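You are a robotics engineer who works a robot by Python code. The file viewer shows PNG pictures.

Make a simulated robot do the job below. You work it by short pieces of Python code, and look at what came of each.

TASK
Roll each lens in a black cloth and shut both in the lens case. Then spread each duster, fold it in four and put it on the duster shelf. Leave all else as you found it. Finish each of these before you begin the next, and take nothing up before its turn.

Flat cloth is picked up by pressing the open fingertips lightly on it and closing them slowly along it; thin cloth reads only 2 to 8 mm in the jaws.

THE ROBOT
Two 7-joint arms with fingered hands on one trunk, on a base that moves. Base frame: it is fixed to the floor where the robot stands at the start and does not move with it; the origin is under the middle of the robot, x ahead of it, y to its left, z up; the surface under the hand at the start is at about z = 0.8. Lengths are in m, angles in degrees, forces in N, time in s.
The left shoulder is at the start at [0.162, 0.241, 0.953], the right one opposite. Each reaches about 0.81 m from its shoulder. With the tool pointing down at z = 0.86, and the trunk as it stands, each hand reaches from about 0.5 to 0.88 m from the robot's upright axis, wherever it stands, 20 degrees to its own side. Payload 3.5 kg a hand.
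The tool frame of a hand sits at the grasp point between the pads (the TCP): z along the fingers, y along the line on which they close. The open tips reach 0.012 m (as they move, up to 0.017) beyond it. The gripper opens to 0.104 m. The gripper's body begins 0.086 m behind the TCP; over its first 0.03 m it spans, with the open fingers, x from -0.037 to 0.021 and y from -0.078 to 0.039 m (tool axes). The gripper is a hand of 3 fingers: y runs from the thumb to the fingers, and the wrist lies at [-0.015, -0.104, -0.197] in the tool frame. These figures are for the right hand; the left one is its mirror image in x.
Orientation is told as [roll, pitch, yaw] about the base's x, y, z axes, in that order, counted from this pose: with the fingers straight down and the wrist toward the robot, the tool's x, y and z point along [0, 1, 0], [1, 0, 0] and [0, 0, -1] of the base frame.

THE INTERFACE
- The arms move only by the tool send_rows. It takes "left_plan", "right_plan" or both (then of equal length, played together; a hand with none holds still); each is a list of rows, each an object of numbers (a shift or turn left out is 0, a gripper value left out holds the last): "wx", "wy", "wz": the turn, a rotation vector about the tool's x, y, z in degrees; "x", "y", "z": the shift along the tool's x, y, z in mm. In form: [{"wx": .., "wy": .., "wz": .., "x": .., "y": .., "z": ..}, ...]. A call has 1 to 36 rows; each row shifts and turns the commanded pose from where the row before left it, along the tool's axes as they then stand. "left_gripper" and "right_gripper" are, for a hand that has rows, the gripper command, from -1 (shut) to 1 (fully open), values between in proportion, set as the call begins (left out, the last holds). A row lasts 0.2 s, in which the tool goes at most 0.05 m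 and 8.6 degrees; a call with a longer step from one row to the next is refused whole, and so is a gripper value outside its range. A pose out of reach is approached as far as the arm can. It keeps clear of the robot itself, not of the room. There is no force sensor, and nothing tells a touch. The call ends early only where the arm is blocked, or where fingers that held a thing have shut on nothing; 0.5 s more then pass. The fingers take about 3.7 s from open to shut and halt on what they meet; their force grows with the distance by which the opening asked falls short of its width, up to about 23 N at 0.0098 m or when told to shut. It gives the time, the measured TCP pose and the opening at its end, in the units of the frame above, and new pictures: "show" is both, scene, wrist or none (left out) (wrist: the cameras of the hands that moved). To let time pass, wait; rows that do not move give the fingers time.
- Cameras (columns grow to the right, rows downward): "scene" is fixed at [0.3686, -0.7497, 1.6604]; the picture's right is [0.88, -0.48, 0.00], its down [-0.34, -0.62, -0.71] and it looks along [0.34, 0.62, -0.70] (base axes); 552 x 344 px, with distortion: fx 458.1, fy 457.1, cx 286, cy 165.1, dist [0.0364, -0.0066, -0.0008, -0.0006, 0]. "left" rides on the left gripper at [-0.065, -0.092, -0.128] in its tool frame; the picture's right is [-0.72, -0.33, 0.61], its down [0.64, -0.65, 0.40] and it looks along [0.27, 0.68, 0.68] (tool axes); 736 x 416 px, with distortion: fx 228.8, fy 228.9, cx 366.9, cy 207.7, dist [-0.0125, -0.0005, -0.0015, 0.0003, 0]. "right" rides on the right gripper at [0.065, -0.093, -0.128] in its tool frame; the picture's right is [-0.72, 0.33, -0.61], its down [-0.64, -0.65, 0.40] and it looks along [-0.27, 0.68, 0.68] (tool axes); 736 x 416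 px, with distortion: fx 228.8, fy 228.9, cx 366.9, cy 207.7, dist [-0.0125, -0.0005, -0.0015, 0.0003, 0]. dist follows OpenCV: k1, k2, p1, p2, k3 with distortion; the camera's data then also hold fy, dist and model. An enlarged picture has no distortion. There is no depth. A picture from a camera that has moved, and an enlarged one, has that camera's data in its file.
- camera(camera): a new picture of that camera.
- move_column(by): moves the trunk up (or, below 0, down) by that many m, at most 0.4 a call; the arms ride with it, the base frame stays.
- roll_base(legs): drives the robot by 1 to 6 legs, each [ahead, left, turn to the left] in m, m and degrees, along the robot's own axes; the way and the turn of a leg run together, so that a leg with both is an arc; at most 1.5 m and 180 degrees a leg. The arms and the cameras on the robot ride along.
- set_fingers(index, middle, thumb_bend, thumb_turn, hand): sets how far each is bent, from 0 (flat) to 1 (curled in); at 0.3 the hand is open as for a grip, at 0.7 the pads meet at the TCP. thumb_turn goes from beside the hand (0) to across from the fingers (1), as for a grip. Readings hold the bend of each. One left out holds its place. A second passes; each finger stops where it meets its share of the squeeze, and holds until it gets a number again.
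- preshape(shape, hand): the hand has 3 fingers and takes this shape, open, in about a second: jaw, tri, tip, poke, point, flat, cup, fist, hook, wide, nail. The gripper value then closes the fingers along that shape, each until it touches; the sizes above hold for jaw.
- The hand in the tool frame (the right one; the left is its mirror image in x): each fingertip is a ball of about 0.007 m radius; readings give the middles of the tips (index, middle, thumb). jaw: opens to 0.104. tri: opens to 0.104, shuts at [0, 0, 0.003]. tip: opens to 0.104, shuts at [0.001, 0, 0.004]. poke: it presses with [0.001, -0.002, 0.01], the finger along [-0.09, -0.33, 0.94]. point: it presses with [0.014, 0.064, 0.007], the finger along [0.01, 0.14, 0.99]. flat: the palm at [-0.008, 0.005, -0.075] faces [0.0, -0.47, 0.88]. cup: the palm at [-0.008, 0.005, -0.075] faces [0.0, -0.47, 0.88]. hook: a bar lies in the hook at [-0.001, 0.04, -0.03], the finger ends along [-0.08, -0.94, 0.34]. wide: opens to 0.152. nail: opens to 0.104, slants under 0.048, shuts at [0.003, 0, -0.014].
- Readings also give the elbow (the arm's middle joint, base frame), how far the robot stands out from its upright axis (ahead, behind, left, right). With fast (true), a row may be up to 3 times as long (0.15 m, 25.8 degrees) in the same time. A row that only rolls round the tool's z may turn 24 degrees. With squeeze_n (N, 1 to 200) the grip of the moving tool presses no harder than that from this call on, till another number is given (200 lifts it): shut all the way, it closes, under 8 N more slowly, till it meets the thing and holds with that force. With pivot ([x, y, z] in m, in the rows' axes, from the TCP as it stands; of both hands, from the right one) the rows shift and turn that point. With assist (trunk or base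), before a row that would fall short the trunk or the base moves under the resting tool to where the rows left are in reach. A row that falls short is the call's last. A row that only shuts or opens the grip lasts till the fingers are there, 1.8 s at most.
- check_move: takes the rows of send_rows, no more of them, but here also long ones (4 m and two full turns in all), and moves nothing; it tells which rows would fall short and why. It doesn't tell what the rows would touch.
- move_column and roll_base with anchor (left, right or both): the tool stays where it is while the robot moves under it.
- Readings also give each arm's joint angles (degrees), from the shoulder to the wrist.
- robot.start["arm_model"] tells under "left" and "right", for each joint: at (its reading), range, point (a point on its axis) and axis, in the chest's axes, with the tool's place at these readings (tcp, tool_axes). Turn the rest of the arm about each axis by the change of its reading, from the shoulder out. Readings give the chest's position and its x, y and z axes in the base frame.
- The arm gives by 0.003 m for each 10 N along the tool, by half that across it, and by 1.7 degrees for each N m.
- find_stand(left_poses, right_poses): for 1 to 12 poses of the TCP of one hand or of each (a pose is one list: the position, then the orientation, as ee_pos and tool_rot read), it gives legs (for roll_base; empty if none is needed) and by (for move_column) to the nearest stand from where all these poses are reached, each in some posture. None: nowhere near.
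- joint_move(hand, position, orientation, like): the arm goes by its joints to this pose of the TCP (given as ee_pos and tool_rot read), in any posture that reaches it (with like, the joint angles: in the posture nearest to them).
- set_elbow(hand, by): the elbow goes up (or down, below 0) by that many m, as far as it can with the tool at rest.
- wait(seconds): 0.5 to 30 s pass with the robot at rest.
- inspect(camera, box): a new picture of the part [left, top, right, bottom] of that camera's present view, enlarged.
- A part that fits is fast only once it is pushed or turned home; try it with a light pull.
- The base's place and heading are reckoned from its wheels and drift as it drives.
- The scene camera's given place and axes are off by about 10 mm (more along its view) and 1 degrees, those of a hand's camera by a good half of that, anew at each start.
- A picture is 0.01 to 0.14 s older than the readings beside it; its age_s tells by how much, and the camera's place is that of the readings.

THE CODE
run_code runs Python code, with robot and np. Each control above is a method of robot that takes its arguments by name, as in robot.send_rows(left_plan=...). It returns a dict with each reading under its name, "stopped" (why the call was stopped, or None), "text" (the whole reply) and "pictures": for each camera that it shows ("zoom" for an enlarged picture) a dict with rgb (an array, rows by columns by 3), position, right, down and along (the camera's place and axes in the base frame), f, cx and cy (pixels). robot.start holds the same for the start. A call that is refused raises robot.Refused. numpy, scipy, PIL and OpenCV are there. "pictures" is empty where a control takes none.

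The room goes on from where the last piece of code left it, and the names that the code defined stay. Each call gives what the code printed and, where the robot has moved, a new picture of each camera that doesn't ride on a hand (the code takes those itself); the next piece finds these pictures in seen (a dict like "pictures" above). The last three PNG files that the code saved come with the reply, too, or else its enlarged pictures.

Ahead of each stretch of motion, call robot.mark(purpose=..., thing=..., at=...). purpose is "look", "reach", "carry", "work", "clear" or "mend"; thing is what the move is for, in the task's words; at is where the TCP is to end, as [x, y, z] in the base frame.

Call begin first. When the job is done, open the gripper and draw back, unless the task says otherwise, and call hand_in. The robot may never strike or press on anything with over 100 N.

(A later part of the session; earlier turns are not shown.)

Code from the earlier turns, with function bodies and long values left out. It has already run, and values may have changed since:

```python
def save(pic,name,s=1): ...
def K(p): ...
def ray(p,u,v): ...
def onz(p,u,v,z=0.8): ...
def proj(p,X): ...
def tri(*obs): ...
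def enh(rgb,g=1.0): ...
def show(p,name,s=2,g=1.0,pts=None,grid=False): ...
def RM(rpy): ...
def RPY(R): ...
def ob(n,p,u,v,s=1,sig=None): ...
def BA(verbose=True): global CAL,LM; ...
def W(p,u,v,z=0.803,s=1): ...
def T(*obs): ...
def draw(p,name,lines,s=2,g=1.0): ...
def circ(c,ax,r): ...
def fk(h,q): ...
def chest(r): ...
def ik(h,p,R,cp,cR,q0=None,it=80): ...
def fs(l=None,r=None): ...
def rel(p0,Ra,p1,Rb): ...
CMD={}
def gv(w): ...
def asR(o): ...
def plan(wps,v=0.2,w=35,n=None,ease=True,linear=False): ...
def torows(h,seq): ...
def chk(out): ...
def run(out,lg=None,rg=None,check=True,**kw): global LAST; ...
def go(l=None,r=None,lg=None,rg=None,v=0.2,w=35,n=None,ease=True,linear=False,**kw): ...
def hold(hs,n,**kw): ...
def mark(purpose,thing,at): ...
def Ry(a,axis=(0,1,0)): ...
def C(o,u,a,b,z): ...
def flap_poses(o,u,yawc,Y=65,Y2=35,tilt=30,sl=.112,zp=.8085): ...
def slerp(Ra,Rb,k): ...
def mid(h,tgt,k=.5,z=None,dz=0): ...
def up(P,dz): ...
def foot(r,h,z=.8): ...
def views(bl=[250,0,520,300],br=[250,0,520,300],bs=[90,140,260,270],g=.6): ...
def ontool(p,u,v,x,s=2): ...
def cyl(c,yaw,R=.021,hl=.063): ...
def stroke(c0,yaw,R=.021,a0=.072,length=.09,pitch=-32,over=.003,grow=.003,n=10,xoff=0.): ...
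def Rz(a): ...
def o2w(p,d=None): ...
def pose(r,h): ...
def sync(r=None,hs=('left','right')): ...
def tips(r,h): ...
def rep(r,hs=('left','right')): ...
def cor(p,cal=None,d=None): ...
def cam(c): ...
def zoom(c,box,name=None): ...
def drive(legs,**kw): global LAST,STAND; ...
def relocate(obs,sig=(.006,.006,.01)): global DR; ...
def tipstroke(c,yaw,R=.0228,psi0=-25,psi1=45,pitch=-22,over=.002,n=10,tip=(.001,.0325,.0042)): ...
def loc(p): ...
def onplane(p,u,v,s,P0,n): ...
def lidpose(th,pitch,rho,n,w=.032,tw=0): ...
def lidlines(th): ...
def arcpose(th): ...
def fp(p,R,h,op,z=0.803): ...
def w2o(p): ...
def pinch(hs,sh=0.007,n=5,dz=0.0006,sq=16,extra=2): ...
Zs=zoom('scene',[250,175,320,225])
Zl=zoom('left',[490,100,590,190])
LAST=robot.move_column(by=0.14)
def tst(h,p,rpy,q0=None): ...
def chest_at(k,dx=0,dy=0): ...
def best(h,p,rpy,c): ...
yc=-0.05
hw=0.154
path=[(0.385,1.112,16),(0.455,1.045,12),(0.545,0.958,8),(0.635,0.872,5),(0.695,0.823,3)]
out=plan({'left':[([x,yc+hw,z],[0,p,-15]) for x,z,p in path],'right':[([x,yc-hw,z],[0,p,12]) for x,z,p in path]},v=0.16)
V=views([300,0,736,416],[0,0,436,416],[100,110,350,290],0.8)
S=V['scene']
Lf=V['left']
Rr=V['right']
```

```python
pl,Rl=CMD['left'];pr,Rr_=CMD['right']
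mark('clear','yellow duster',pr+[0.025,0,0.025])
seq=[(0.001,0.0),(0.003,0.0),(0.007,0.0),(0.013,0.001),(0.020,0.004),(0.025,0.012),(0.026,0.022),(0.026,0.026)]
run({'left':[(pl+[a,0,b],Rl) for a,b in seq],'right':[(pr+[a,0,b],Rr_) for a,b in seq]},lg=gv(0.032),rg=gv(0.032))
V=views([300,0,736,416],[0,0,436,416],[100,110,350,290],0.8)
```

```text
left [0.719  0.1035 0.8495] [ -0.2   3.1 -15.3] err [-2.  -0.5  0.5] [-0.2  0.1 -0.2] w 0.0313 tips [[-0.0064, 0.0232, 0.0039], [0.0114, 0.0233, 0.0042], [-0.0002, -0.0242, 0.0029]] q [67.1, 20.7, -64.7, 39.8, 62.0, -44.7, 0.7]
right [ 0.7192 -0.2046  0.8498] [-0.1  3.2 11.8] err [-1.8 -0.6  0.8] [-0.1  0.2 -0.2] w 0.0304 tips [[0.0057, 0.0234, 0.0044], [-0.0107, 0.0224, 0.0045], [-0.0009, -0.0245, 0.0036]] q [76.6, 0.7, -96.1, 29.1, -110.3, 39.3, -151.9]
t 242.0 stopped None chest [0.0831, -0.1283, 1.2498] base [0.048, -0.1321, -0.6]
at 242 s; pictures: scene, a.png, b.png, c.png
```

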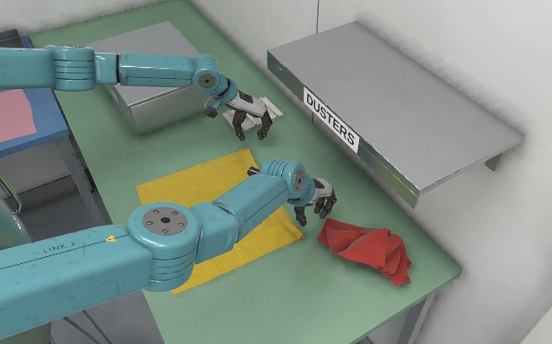

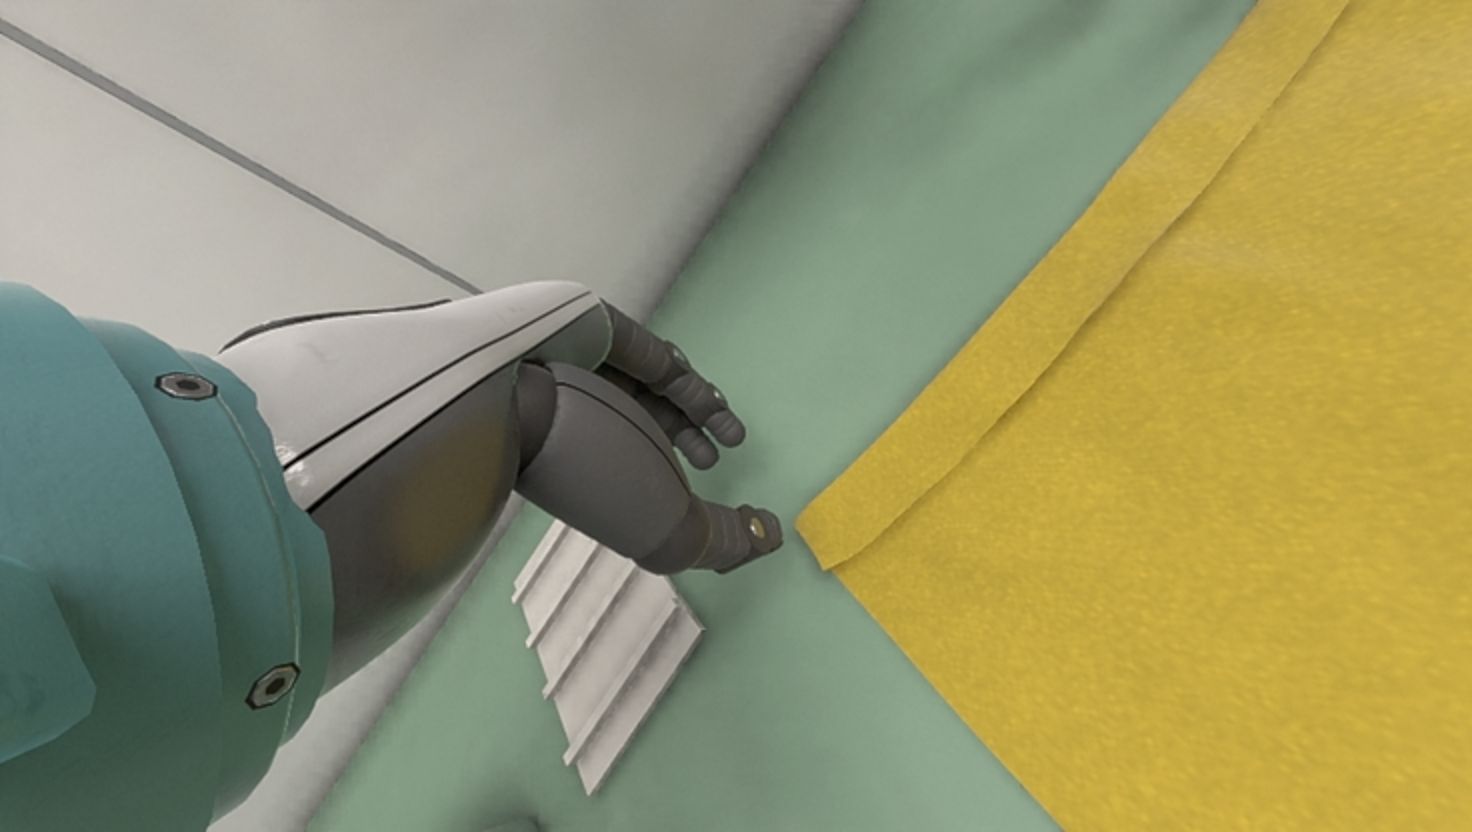

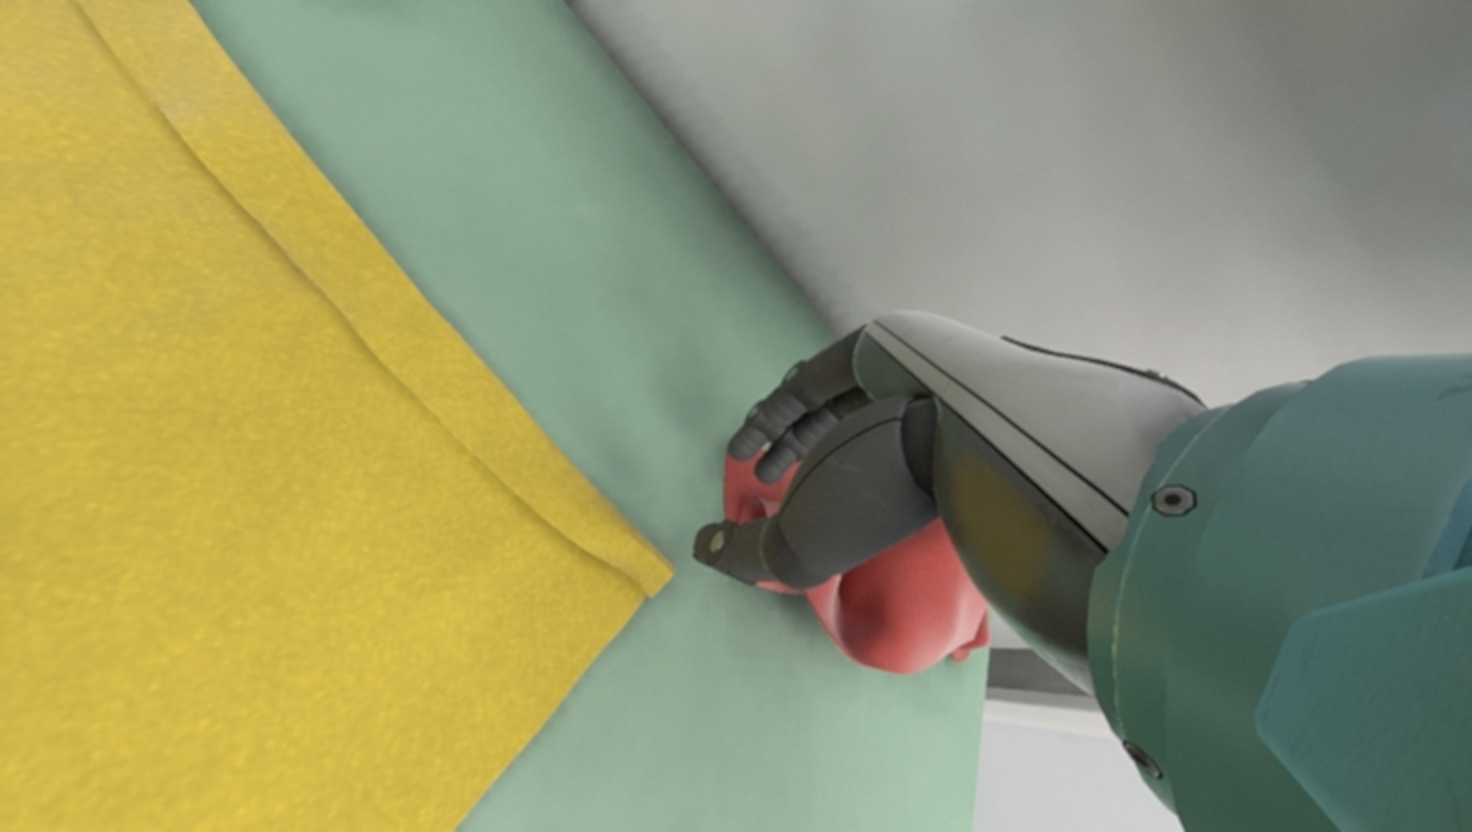

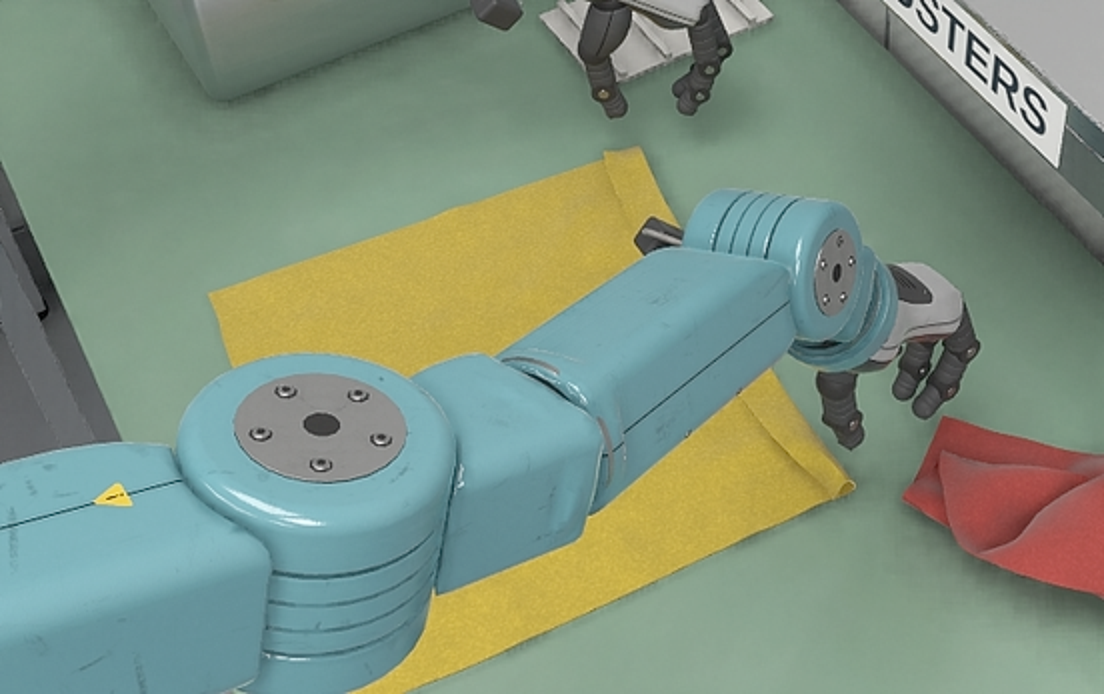

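```python
Lf=V['left'];Rr=V['right'];S=V['scene']
for uv in [(826,570),(880,535),(930,490),(1060,355),(795,524),(850,470),(1000,310)]: print('L',uv,W(Lf,*uv,0.805,2))
for uv in [(650,597),(600,560),(545,522),(430,410),(677,571),(630,525),(560,452)]: print('R',uv,W(Rr,*uv,0.805,2))
print('NL',W(S,208,292,0.801,2),'NR',W(seen['scene'],173,294,0.801,1))
Zs=zoom('scene',[270,205,330,250]);show(Zs,'c.png',2,0.8)
Zl=zoom('left',[360,190,470,290]);show(Zl,'a.png',2,0.8)
```

```text
L (826, 570) [0.6856 0.1132 0.805 ]
L (880, 535) [0.6777 0.0871 0.805 ]
L (930, 490) [0.6739 0.061  0.805 ]
L (1060, 355) [ 0.6689 -0.0065  0.805 ]
L (795, 524) [0.7097 0.109  0.805 ]
L (850, 470) [0.7051 0.0741 0.805 ]
L (1000, 310) [ 0.6975 -0.0154  0.805 ]
R (650, 597) [ 0.6796 -0.217   0.805 ]
R (600, 560) [ 0.675 -0.19   0.805]
R (545, 522) [ 0.6697 -0.1632  0.805 ]
R (430, 410) [ 0.6673 -0.1029  0.805 ]
R (677, 571) [ 0.6962 -0.2194  0.805 ]
R (630, 525) [ 0.6944 -0.1888  0.805 ]
R (560, 452) [ 0.6933 -0.1445  0.805 ]
Traceback (most recent call last):
  File "code107", line 4, in <module>
    print('NL',W(S,208,292,0.801,2),'NR',W(seen['scene'],173,294,0.801,1))
                                         ~^^^^^^^^^^^^^^^^^^^^^^^^^^^^^^^
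  File "code7", line 4, in W
    def W(p,u,v,z=0.803,s=1): return onz(cor(p),(u+.5)/s-.5,(v+.5)/s-.5,z)
                                         ~~~^^^
  File "code38", line 22, in cor
    q=_cor(p,cal)
  File "code6", line 6, in cor
    d=(cal or CAL)[p['cam']]
                   ~^^^^^^^
KeyError: 'cam'
at 242 s; pictures: none, as the robot has not moved
```

```python
RL=RM([0,-3,0]);RR=RM([0,-3,0])
pl=np.array([0.673,0.085,0.8108]);pr=np.array([0.669,-0.188,0.8108])
mark('work','yellow duster',pr)
go(l=[(pl+[0.012,0.004,0.028],[0,0,-5]),(pl+[0,0,0.010],RL),(pl,RL)],r=[(pr+[0.012,-0.004,0.028],[0,0,4]),(pr+[0,0,0.010],RR),(pr,RR)],lg=gv(0.013),rg=gv(0.013),v=0.075)
V=views([320,170,470,300],[270,170,420,300],[200,120,330,250],0.8)
```

```text
left [0.6716 0.0847 0.8137] [-0.2 -3.   0. ] err [-1.4 -0.3  2.9] [-0.2 -0.   0. ] w 0.0118 tips [[-0.0063, 0.0129, 0.004], [0.0117, 0.0138, 0.0037], [0.0, -0.0142, 0.0025]] q [56.1, 29.1, -68.9, 66.9, 28.5, -46.6, 50.1]
right [ 0.6672 -0.1887  0.8129] [-0.4 -2.9  0.1] err [-1.8 -0.7  2.1] [-0.4  0.1  0.1] w 0.013 tips [[0.0054, 0.013, 0.0037], [-0.0115, 0.013, 0.003], [0.0007, -0.0137, 0.0021]] q [74.2, 8.0, -105.7, 56.7, -143.6, 47.3, -99.6]
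t 243.8 stopped None chest [0.0821, -0.1285, 1.2512] base [0.048, -0.1321, -0.6]
at 244 s; pictures: scene, a.png, b.png, c.png
```

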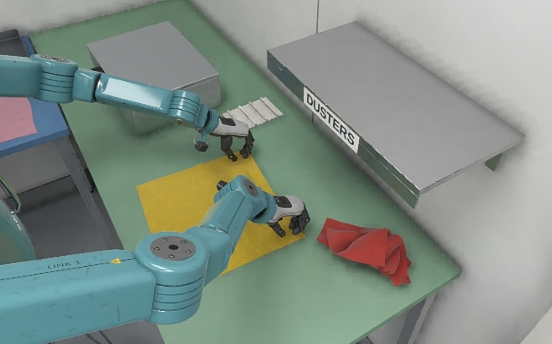

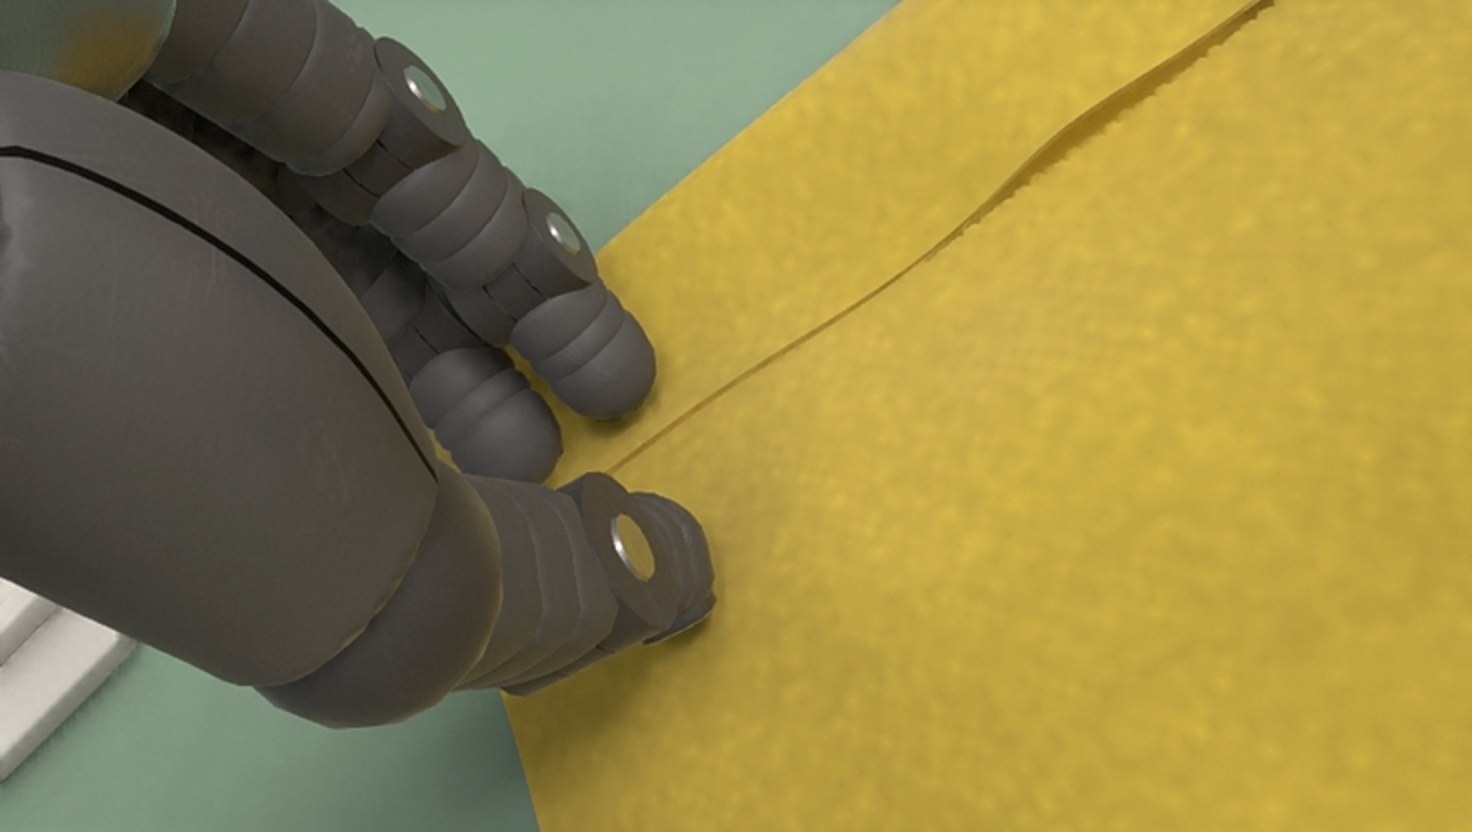

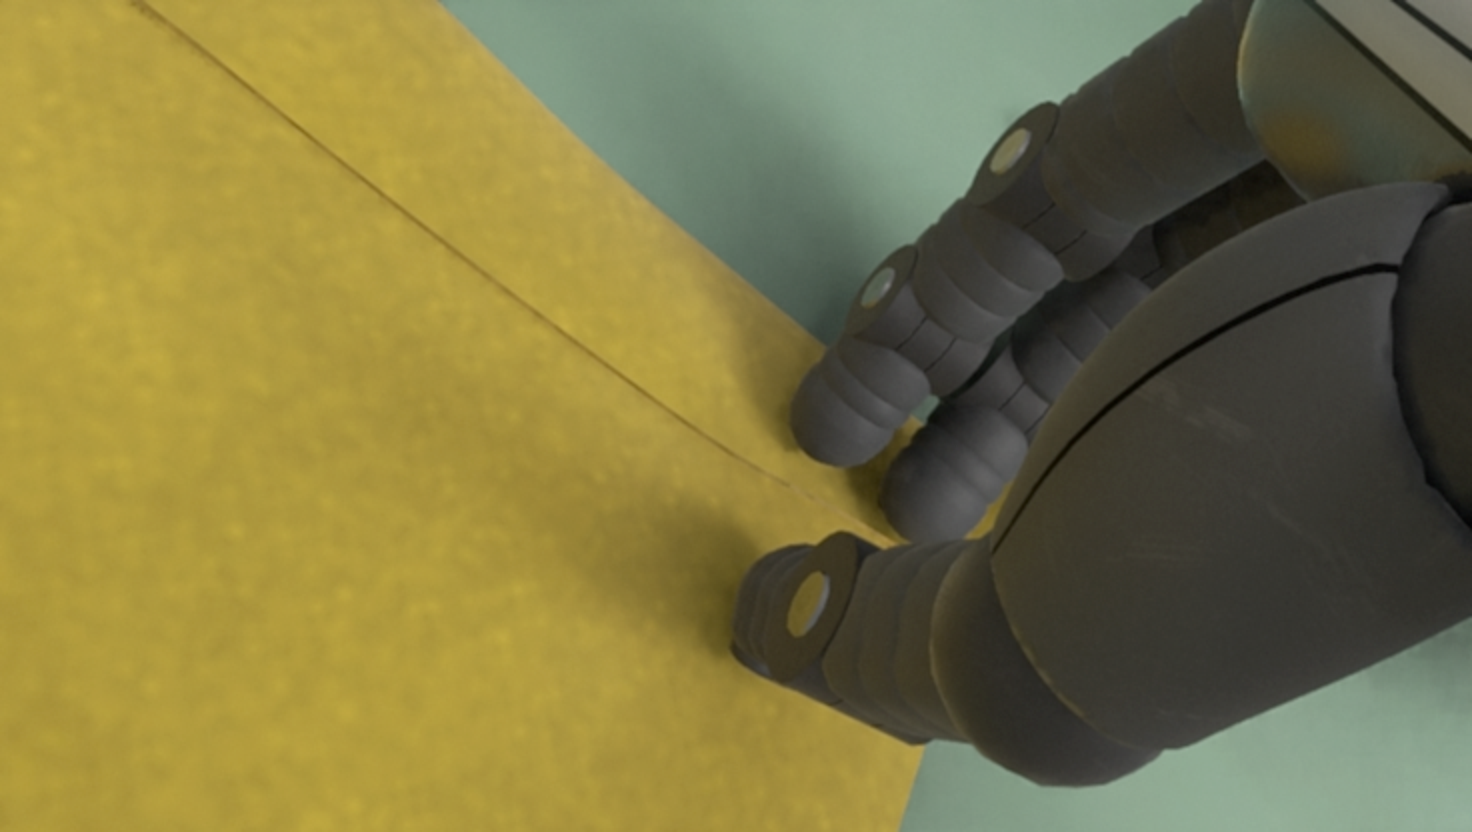

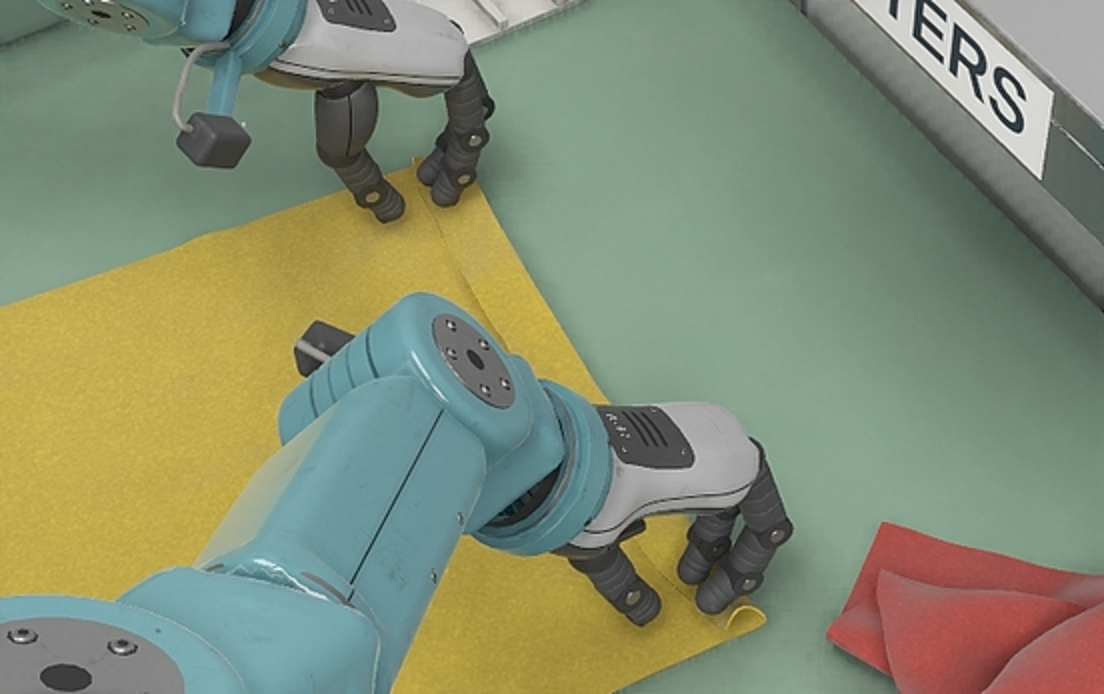

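```python
def stroke(h,d,N,dy=0,rate=0.0028,p1=-1,dz=0.0004):
    p,R=CMD[h];rp=RPY(R);o=[]
    for k in range(1,N+1):
        f=min(1,k*rate/d)
        o.append((p+np.array([d*f,dy*f,dz*f]),RM([0,rp[1]+(p1-rp[1])*f,rp[2]])))
    return o
mark('work','yellow duster',pr+[0.024,0,0])
run({'left':stroke('left',0.030,11,0.003),'right':stroke('right',0.024,11,-0.003)},lg=gv(0.072),rg=gv(0.061))
V=views([300,0,736,416],[0,0,436,416],[200,120,330,250],0.8)
```

```text
left [0.7011 0.0876 0.813 ] [-0.3 -0.8  0. ] err [-1.9 -0.4  1.8] [-0.3  0.2  0. ] w 0.0722 tips [[-0.0061, 0.043, 0.0038], [0.0108, 0.0431, 0.0039], [-0.0011, -0.043, 0.0038]] q [60.4, 22.7, -68.7, 52.2, 36.9, -43.1, 39.9]
right [ 0.6904 -0.1914  0.8123] [-0.1 -0.7 -0.1] err [-2.6 -0.4  1.1] [-0.1  0.3 -0.1] w 0.0601 tips [[0.0059, 0.0371, 0.004], [-0.0112, 0.0378, 0.004], [-0.0003, -0.0372, 0.0029]] q [73.8, 3.1, -104.0, 43.1, -133.8, 42.3, -111.5]
t 246.5 stopped None chest [0.0826, -0.1284, 1.2511] base [0.048, -0.1321, -0.6]
at 246 s; pictures: scene, a.png, b.png, c.png
```

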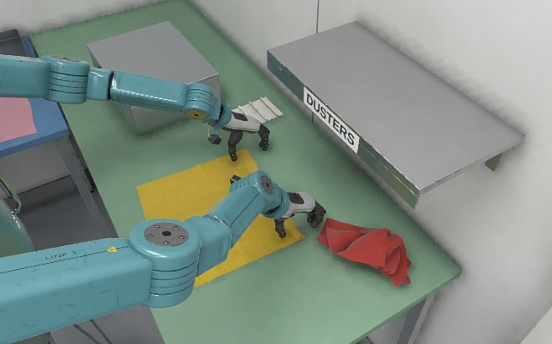

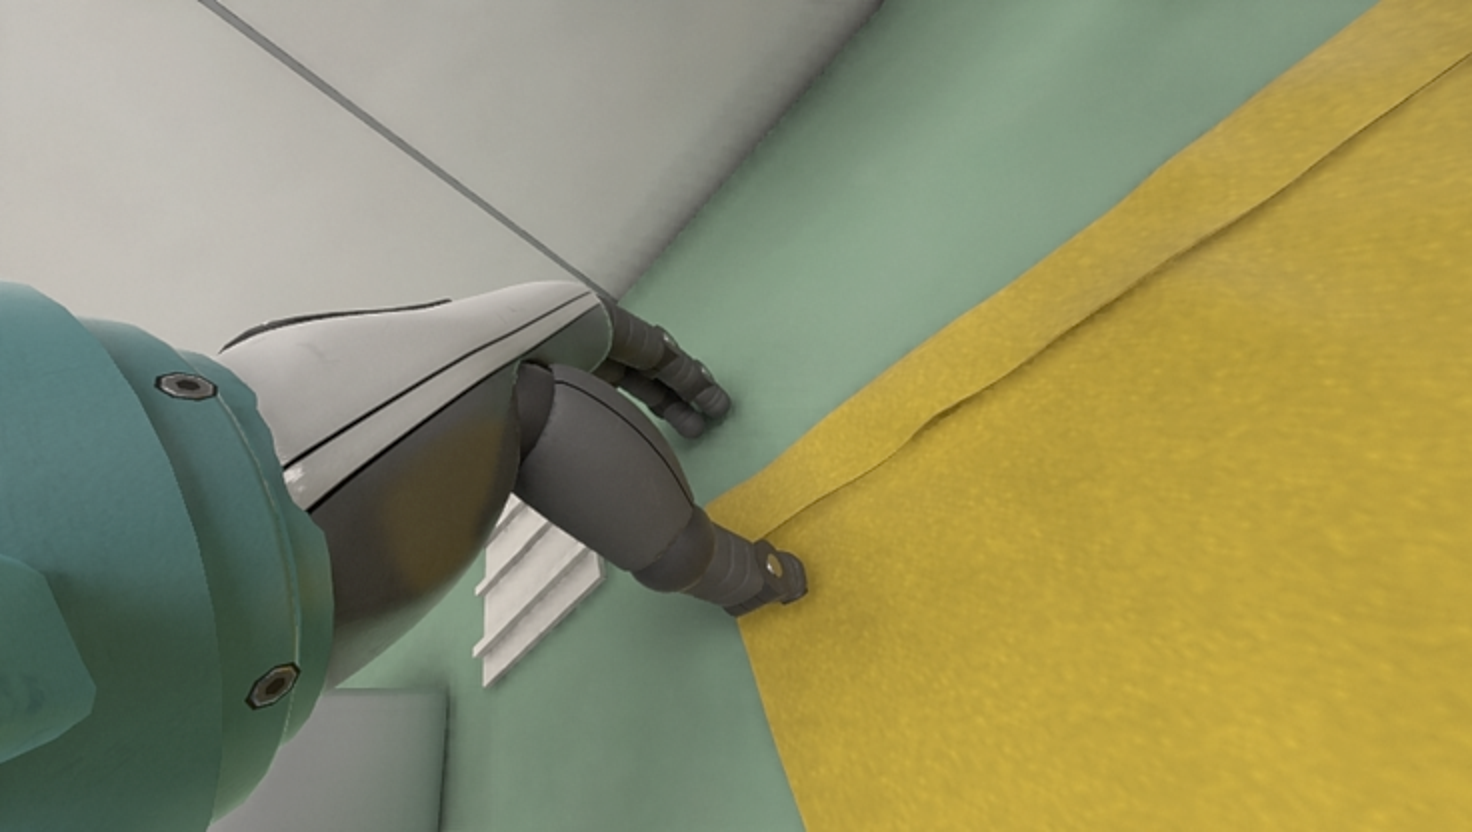

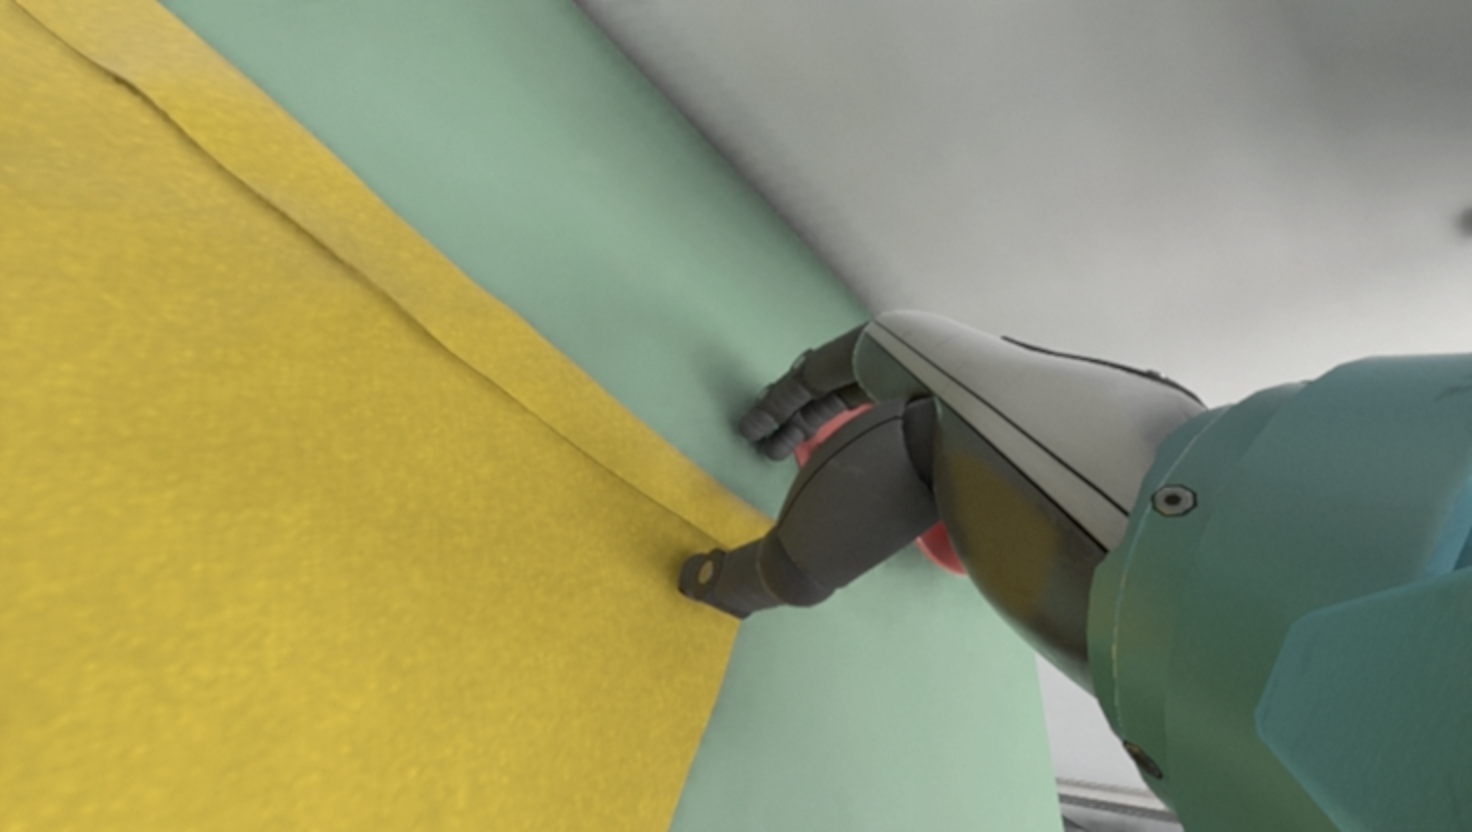

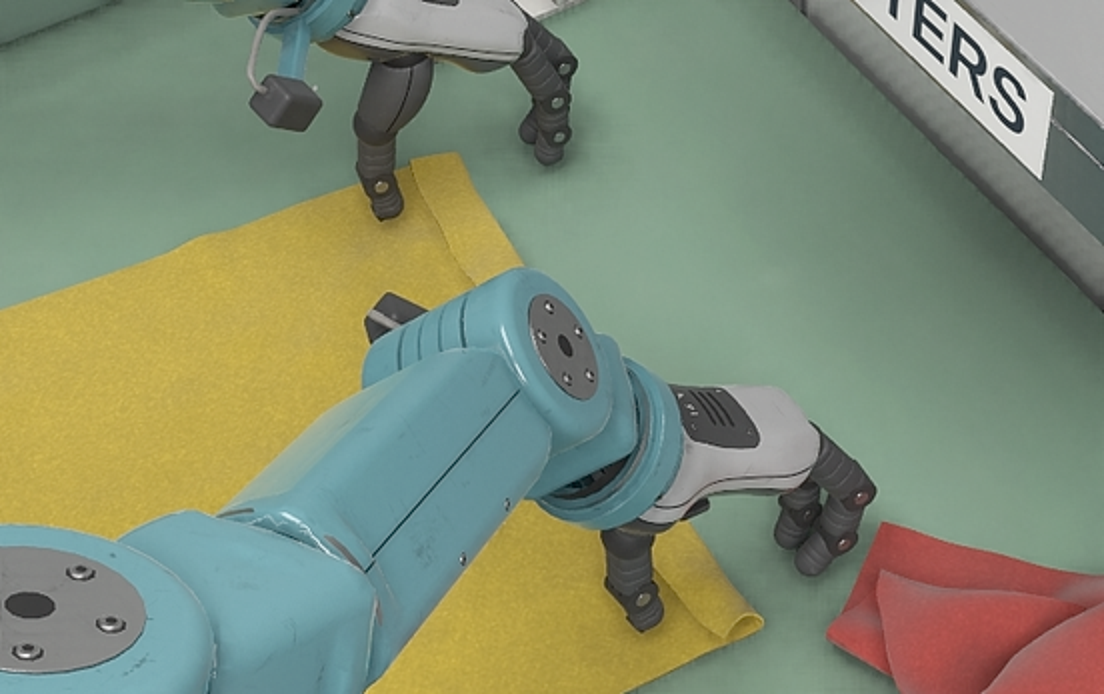

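```python
Sc=cam('scene')
print('NL',W(Sc,136.5,186.5,0.801),'NR',W(Sc,173,294,0.801))
Zs=zoom('scene',[120,165,190,225]);show(Zs,'c.png',2,0.8)
c=chest(LAST)
for h,y,yw in [('left',0.105,-10),('right',-0.195,0),('right',-0.195,-10),('right',-0.195,10)]:
    for x,z,pt in [(0.405,0.812,0),(0.42,0.812,0),(0.405,0.83,10),(0.55,0.96,-10),(0.685,1.12,-30)]:
        b=best(h,[x,y,z],[0,pt,yw],c);print(h,yw,x,z,pt,round(b[0],1),b[1].round(0))
```

```text
NL [0.4074 0.1217 0.801 ] NR [ 0.3894 -0.208   0.801 ]
left -10 0.405 0.812 0 17.8 [ 45.  64. -89. 126.   4. -56.  80.]
left -10 0.42 0.812 0 20.1 [ 46.  63. -89. 124.   7. -55.  79.]
left -10 0.405 0.83 10 17.9 [ 36.  61. -68. 126.  26. -65.  61.]
left -10 0.55 0.96 -10 22.7 [ 70.  63. -83. 121.  30. -56.  65.]
left -10 0.685 1.12 -30 39.2 [ 83.  55. -75. 105.  33. -48.  58.]
right 0 0.405 0.812 0 4.4 [  81.   16. -129.  118. -160.   81.  -53.]
right 0 0.42 0.812 0 4.9 [  81.   17. -128.  115. -159.   79.  -56.]
right 0 0.405 0.83 10 16.7 [  80.   22. -118.  117. -147.   77.  -68.]
right 0 0.55 0.96 -10 17.3 [  99.   23. -116.  113. -147.   75.  -71.]
right 0 0.685 1.12 -30 15.8 [ 113.   20. -115.   98. -148.   65.  -78.]
right -10 0.405 0.812 0 11.3 [  82.   11. -130.  116. -153.   86.  -43.]
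right -10 0.42 0.812 0 11.5 [  82.   13. -129.  113. -153.   84.  -46.]
right -10 0.405 0.83 10 20.5 [  81.   19. -120.  116. -144.   81.  -57.]
right -10 0.55 0.96 -10 23.4 [ 101.   17. -119.  111. -141.   80.  -61.]
right -10 0.685 1.12 -30 22.0 [ 115.   13. -118.   94. -142.   74.  -71.]
right 10 0.405 0.812 0 -6.2 [  80.   21. -128.  119. -164.   75.  -63.]
right 10 0.42 0.812 0 -3.4 [  79.   23. -125.  117. -164.   73.  -67.]
right 10 0.405 0.83 10 14.1 [  78.   26. -116.  118. -150.   73.  -80.]
right 10 0.55 0.96 -10 13.2 [  94.   29. -111.  115. -151.   68.  -84.]
right 10 0.685 1.12 -30 11.7 [ 107.   28. -107.   99. -152.   56.  -89.]
at 246 s; pictures: c.png
```

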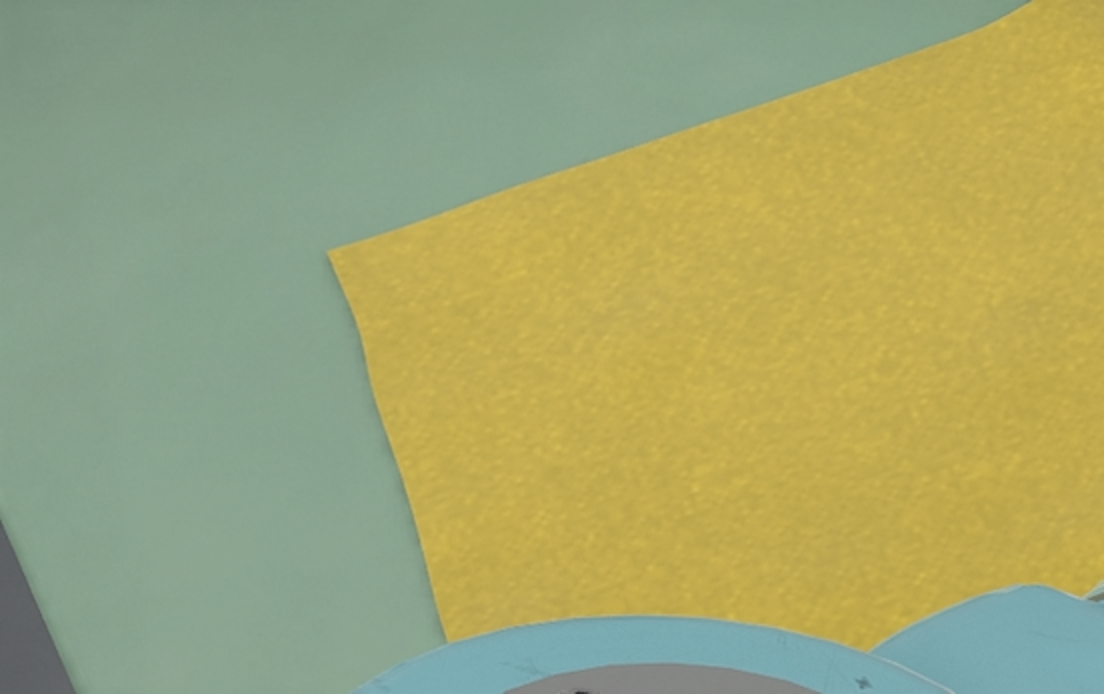

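```python
RL=RM([0,0,-8]);RR=RM([0,0,-6])
pl=np.array([0.428,0.101,0.8098]);pr=np.array([0.411,-0.191,0.8098])
a=CMD['left'][0];b=CMD['right'][0]
out=plan({'left':[(a+[-0.004,0,0.025],CMD['left'][1]),([0.56,0.095,0.865],[0,3,-4]),(pl+[0.005,0,0.04],[0,2,-8]),(pl+[0,0,0.025],RL)],
 'right':[(b+[-0.004,0,0.025],CMD['right'][1]),([0.55,-0.19,0.865],[0,3,-3]),(pr+[0.005,0,0.04],[0,2,-6]),(pr+[0,0,0.025],RR)]},v=0.17)
print(len(out['left']),chk(out))
mark('mend','yellow duster',pr)
# rise first with the opening unchanged, then close on the way
run({h:out[h][:2] for h in out},check=False) if False else None
run(out,lg=gv(0.031),rg=gv(0.031))
V=views([300,130,560,380],[180,130,440,380],None,0.8)
draw(V['left'],'a.png',fp(pl,RL,'left',0.031),2,0.8);draw(V['right'],'b.png',fp(pr,RR,'right',0.031),2,0.8)
```

```text
12 ['every row is in reach']
left [0.4265 0.1022 0.8367] [-0.4  0.3 -8.2] err [-1.5  1.2  1.9] [-0.4  0.4 -0.2] w 0.0301 tips [[-0.0064, 0.0225, 0.0044], [0.0115, 0.0221, 0.0039], [0.0002, -0.0228, 0.0029]] q [36.2, 63.0, -72.1, 127.3, 12.7, -59.9, 69.9]
right [ 0.4094 -0.1905  0.8363] [-0.1  0.3 -6.3] err [-1.6  0.5  1.5] [-0.1  0.3 -0.3] w 0.031 tips [[0.006, 0.0224, 0.0039], [-0.0111, 0.022, 0.0031], [0.0002, -0.0231, 0.0028]] q [71.6, 20.7, -113.8, 119.5, -159.2, 92.6, -61.7]
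t 250.0 stopped None chest [0.083, -0.1284, 1.2502] base [0.048, -0.1321, -0.6]
at 250 s; pictures: scene, a.png, b.png
```

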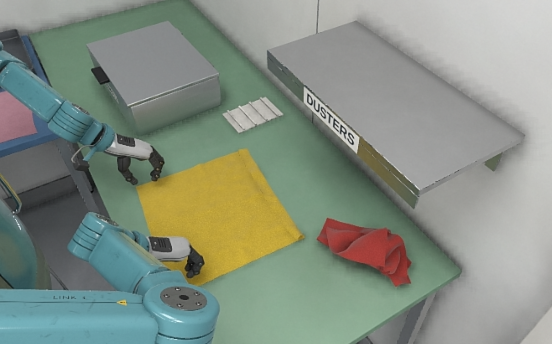

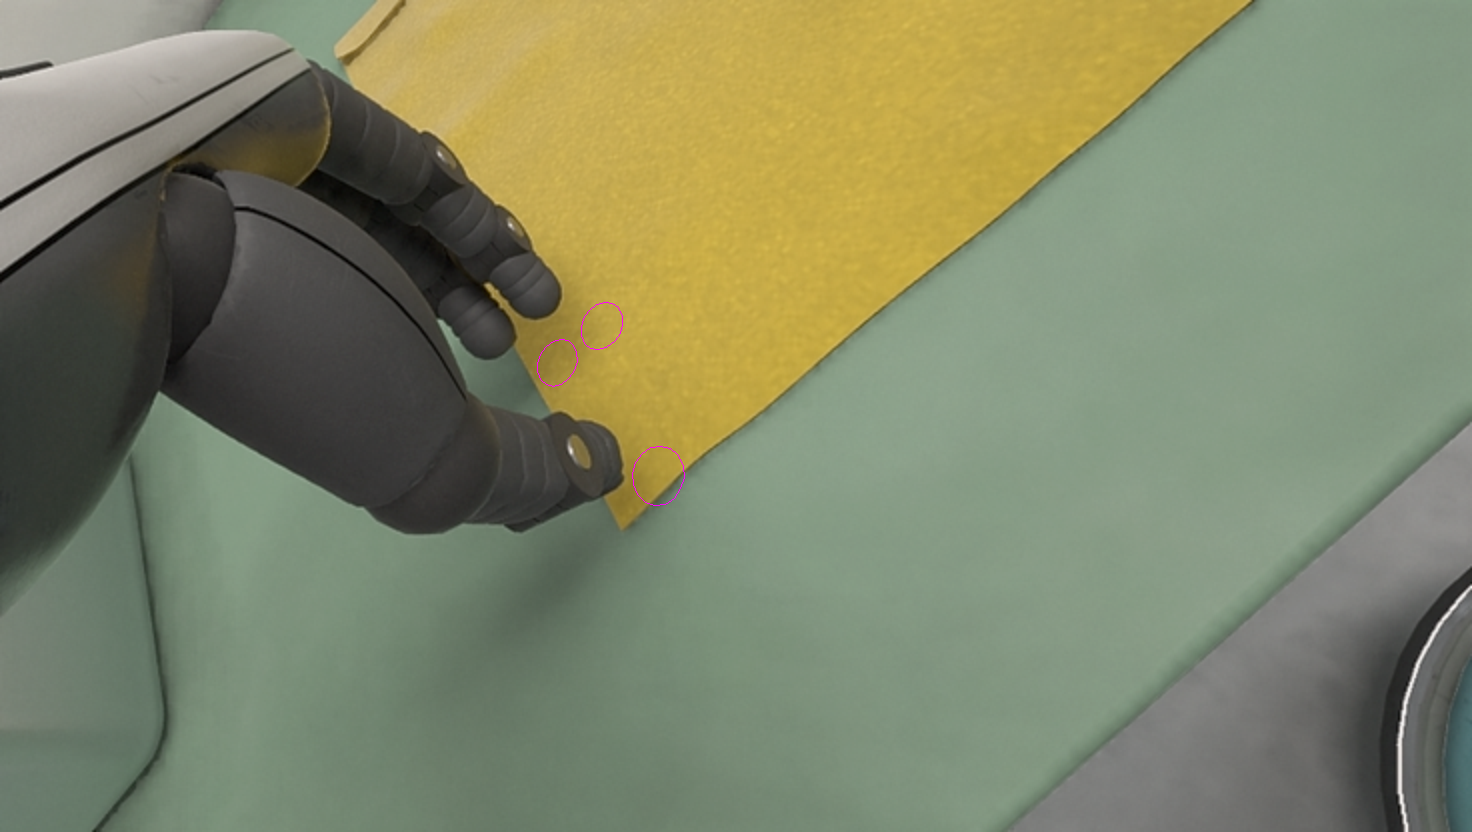

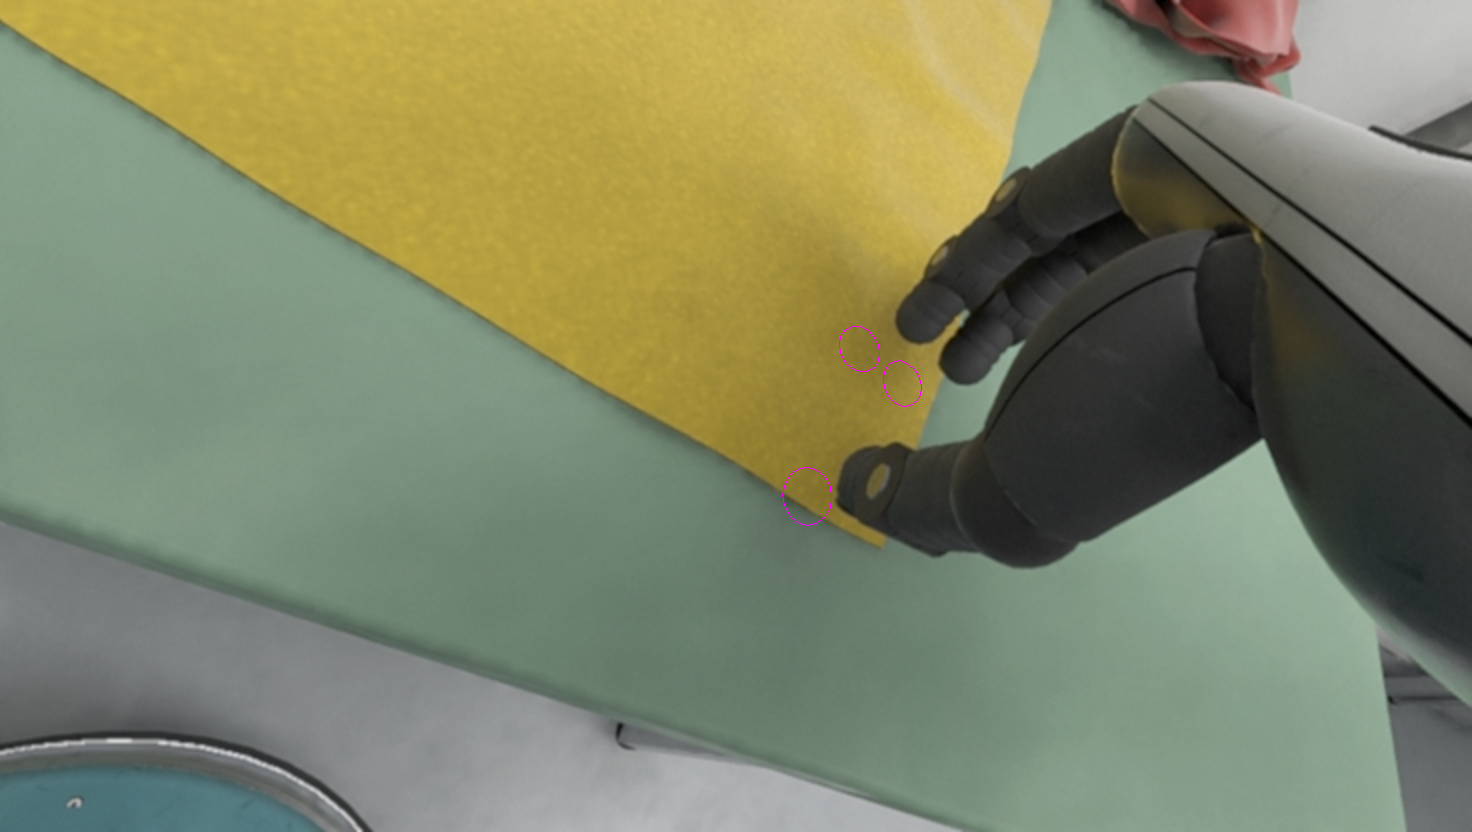

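```python
pl2=pl+[-0.003,0,-0.0012];pr2=pr+[-0.002,-0.001,-0.0012]
go(l=[(pl2,RL)],r=[(pr2,RR)],n=4)
pinch(['left','right'],0.008,n=6,dz=0.0)
V=views([340,190,440,290],[300,190,400,290],None,0.8)
```

```text
left [0.4242 0.1015 0.8127] [-0.4  0.  -8.2] err [-0.8  0.5  4.1] [-0.4  0.1 -0.2] w 0.0304 tips [[-0.0061, 0.0216, 0.0038], [0.011, 0.0217, 0.0028], [0.0002, -0.0228, 0.0029]] q [35.1, 61.3, -74.7, 123.5, 8.6, -57.2, 72.2]
right [ 0.4085 -0.1916  0.8117] [-0.1  0.1 -6.3] err [-0.5  0.4  3.1] [-0.1  0.1 -0.3] w 0.0313 tips [[0.006, 0.0224, 0.0039], [-0.0104, 0.0233, 0.0033], [0.0002, -0.0231, 0.0028]] q [69.2, 20.0, -115.8, 115.7, -162.2, 90.0, -60.7]
t 251.2 stopped None chest [0.0823, -0.1285, 1.2505] base [0.048, -0.1321, -0.6]
left [0.4312 0.0999 0.8126] [-0.5  0.2 -8.2] err [-1.8  0.   4. ] [-0.5  0.3 -0.2] w 0.0 tips [[-0.0092, -0.0003, 0.0031], [0.0101, 0.0011, 0.0028], [0.0009, -0.0024, 0.0022]] q [35.9, 60.5, -74.4, 122.4, 10.0, -56.9, 71.2]
right [ 0.4146 -0.1914  0.8128] [ 0.   0.3 -6.2] err [-2.3  1.5  4.2] [ 0.   0.3 -0.2] w 0.0 tips [[0.0052, 0.0046, 0.0047], [-0.0109, 0.0042, 0.0037], [0.0001, -0.0091, 0.0044]] q [69.8, 20.2, -115.4, 115.1, -161.5, 88.9, -61.5]
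t 253.2 stopped None chest [0.0822, -0.1285, 1.2503] base [0.048, -0.1321, -0.6]
at 254 s; pictures: scene, a.png, b.png
```

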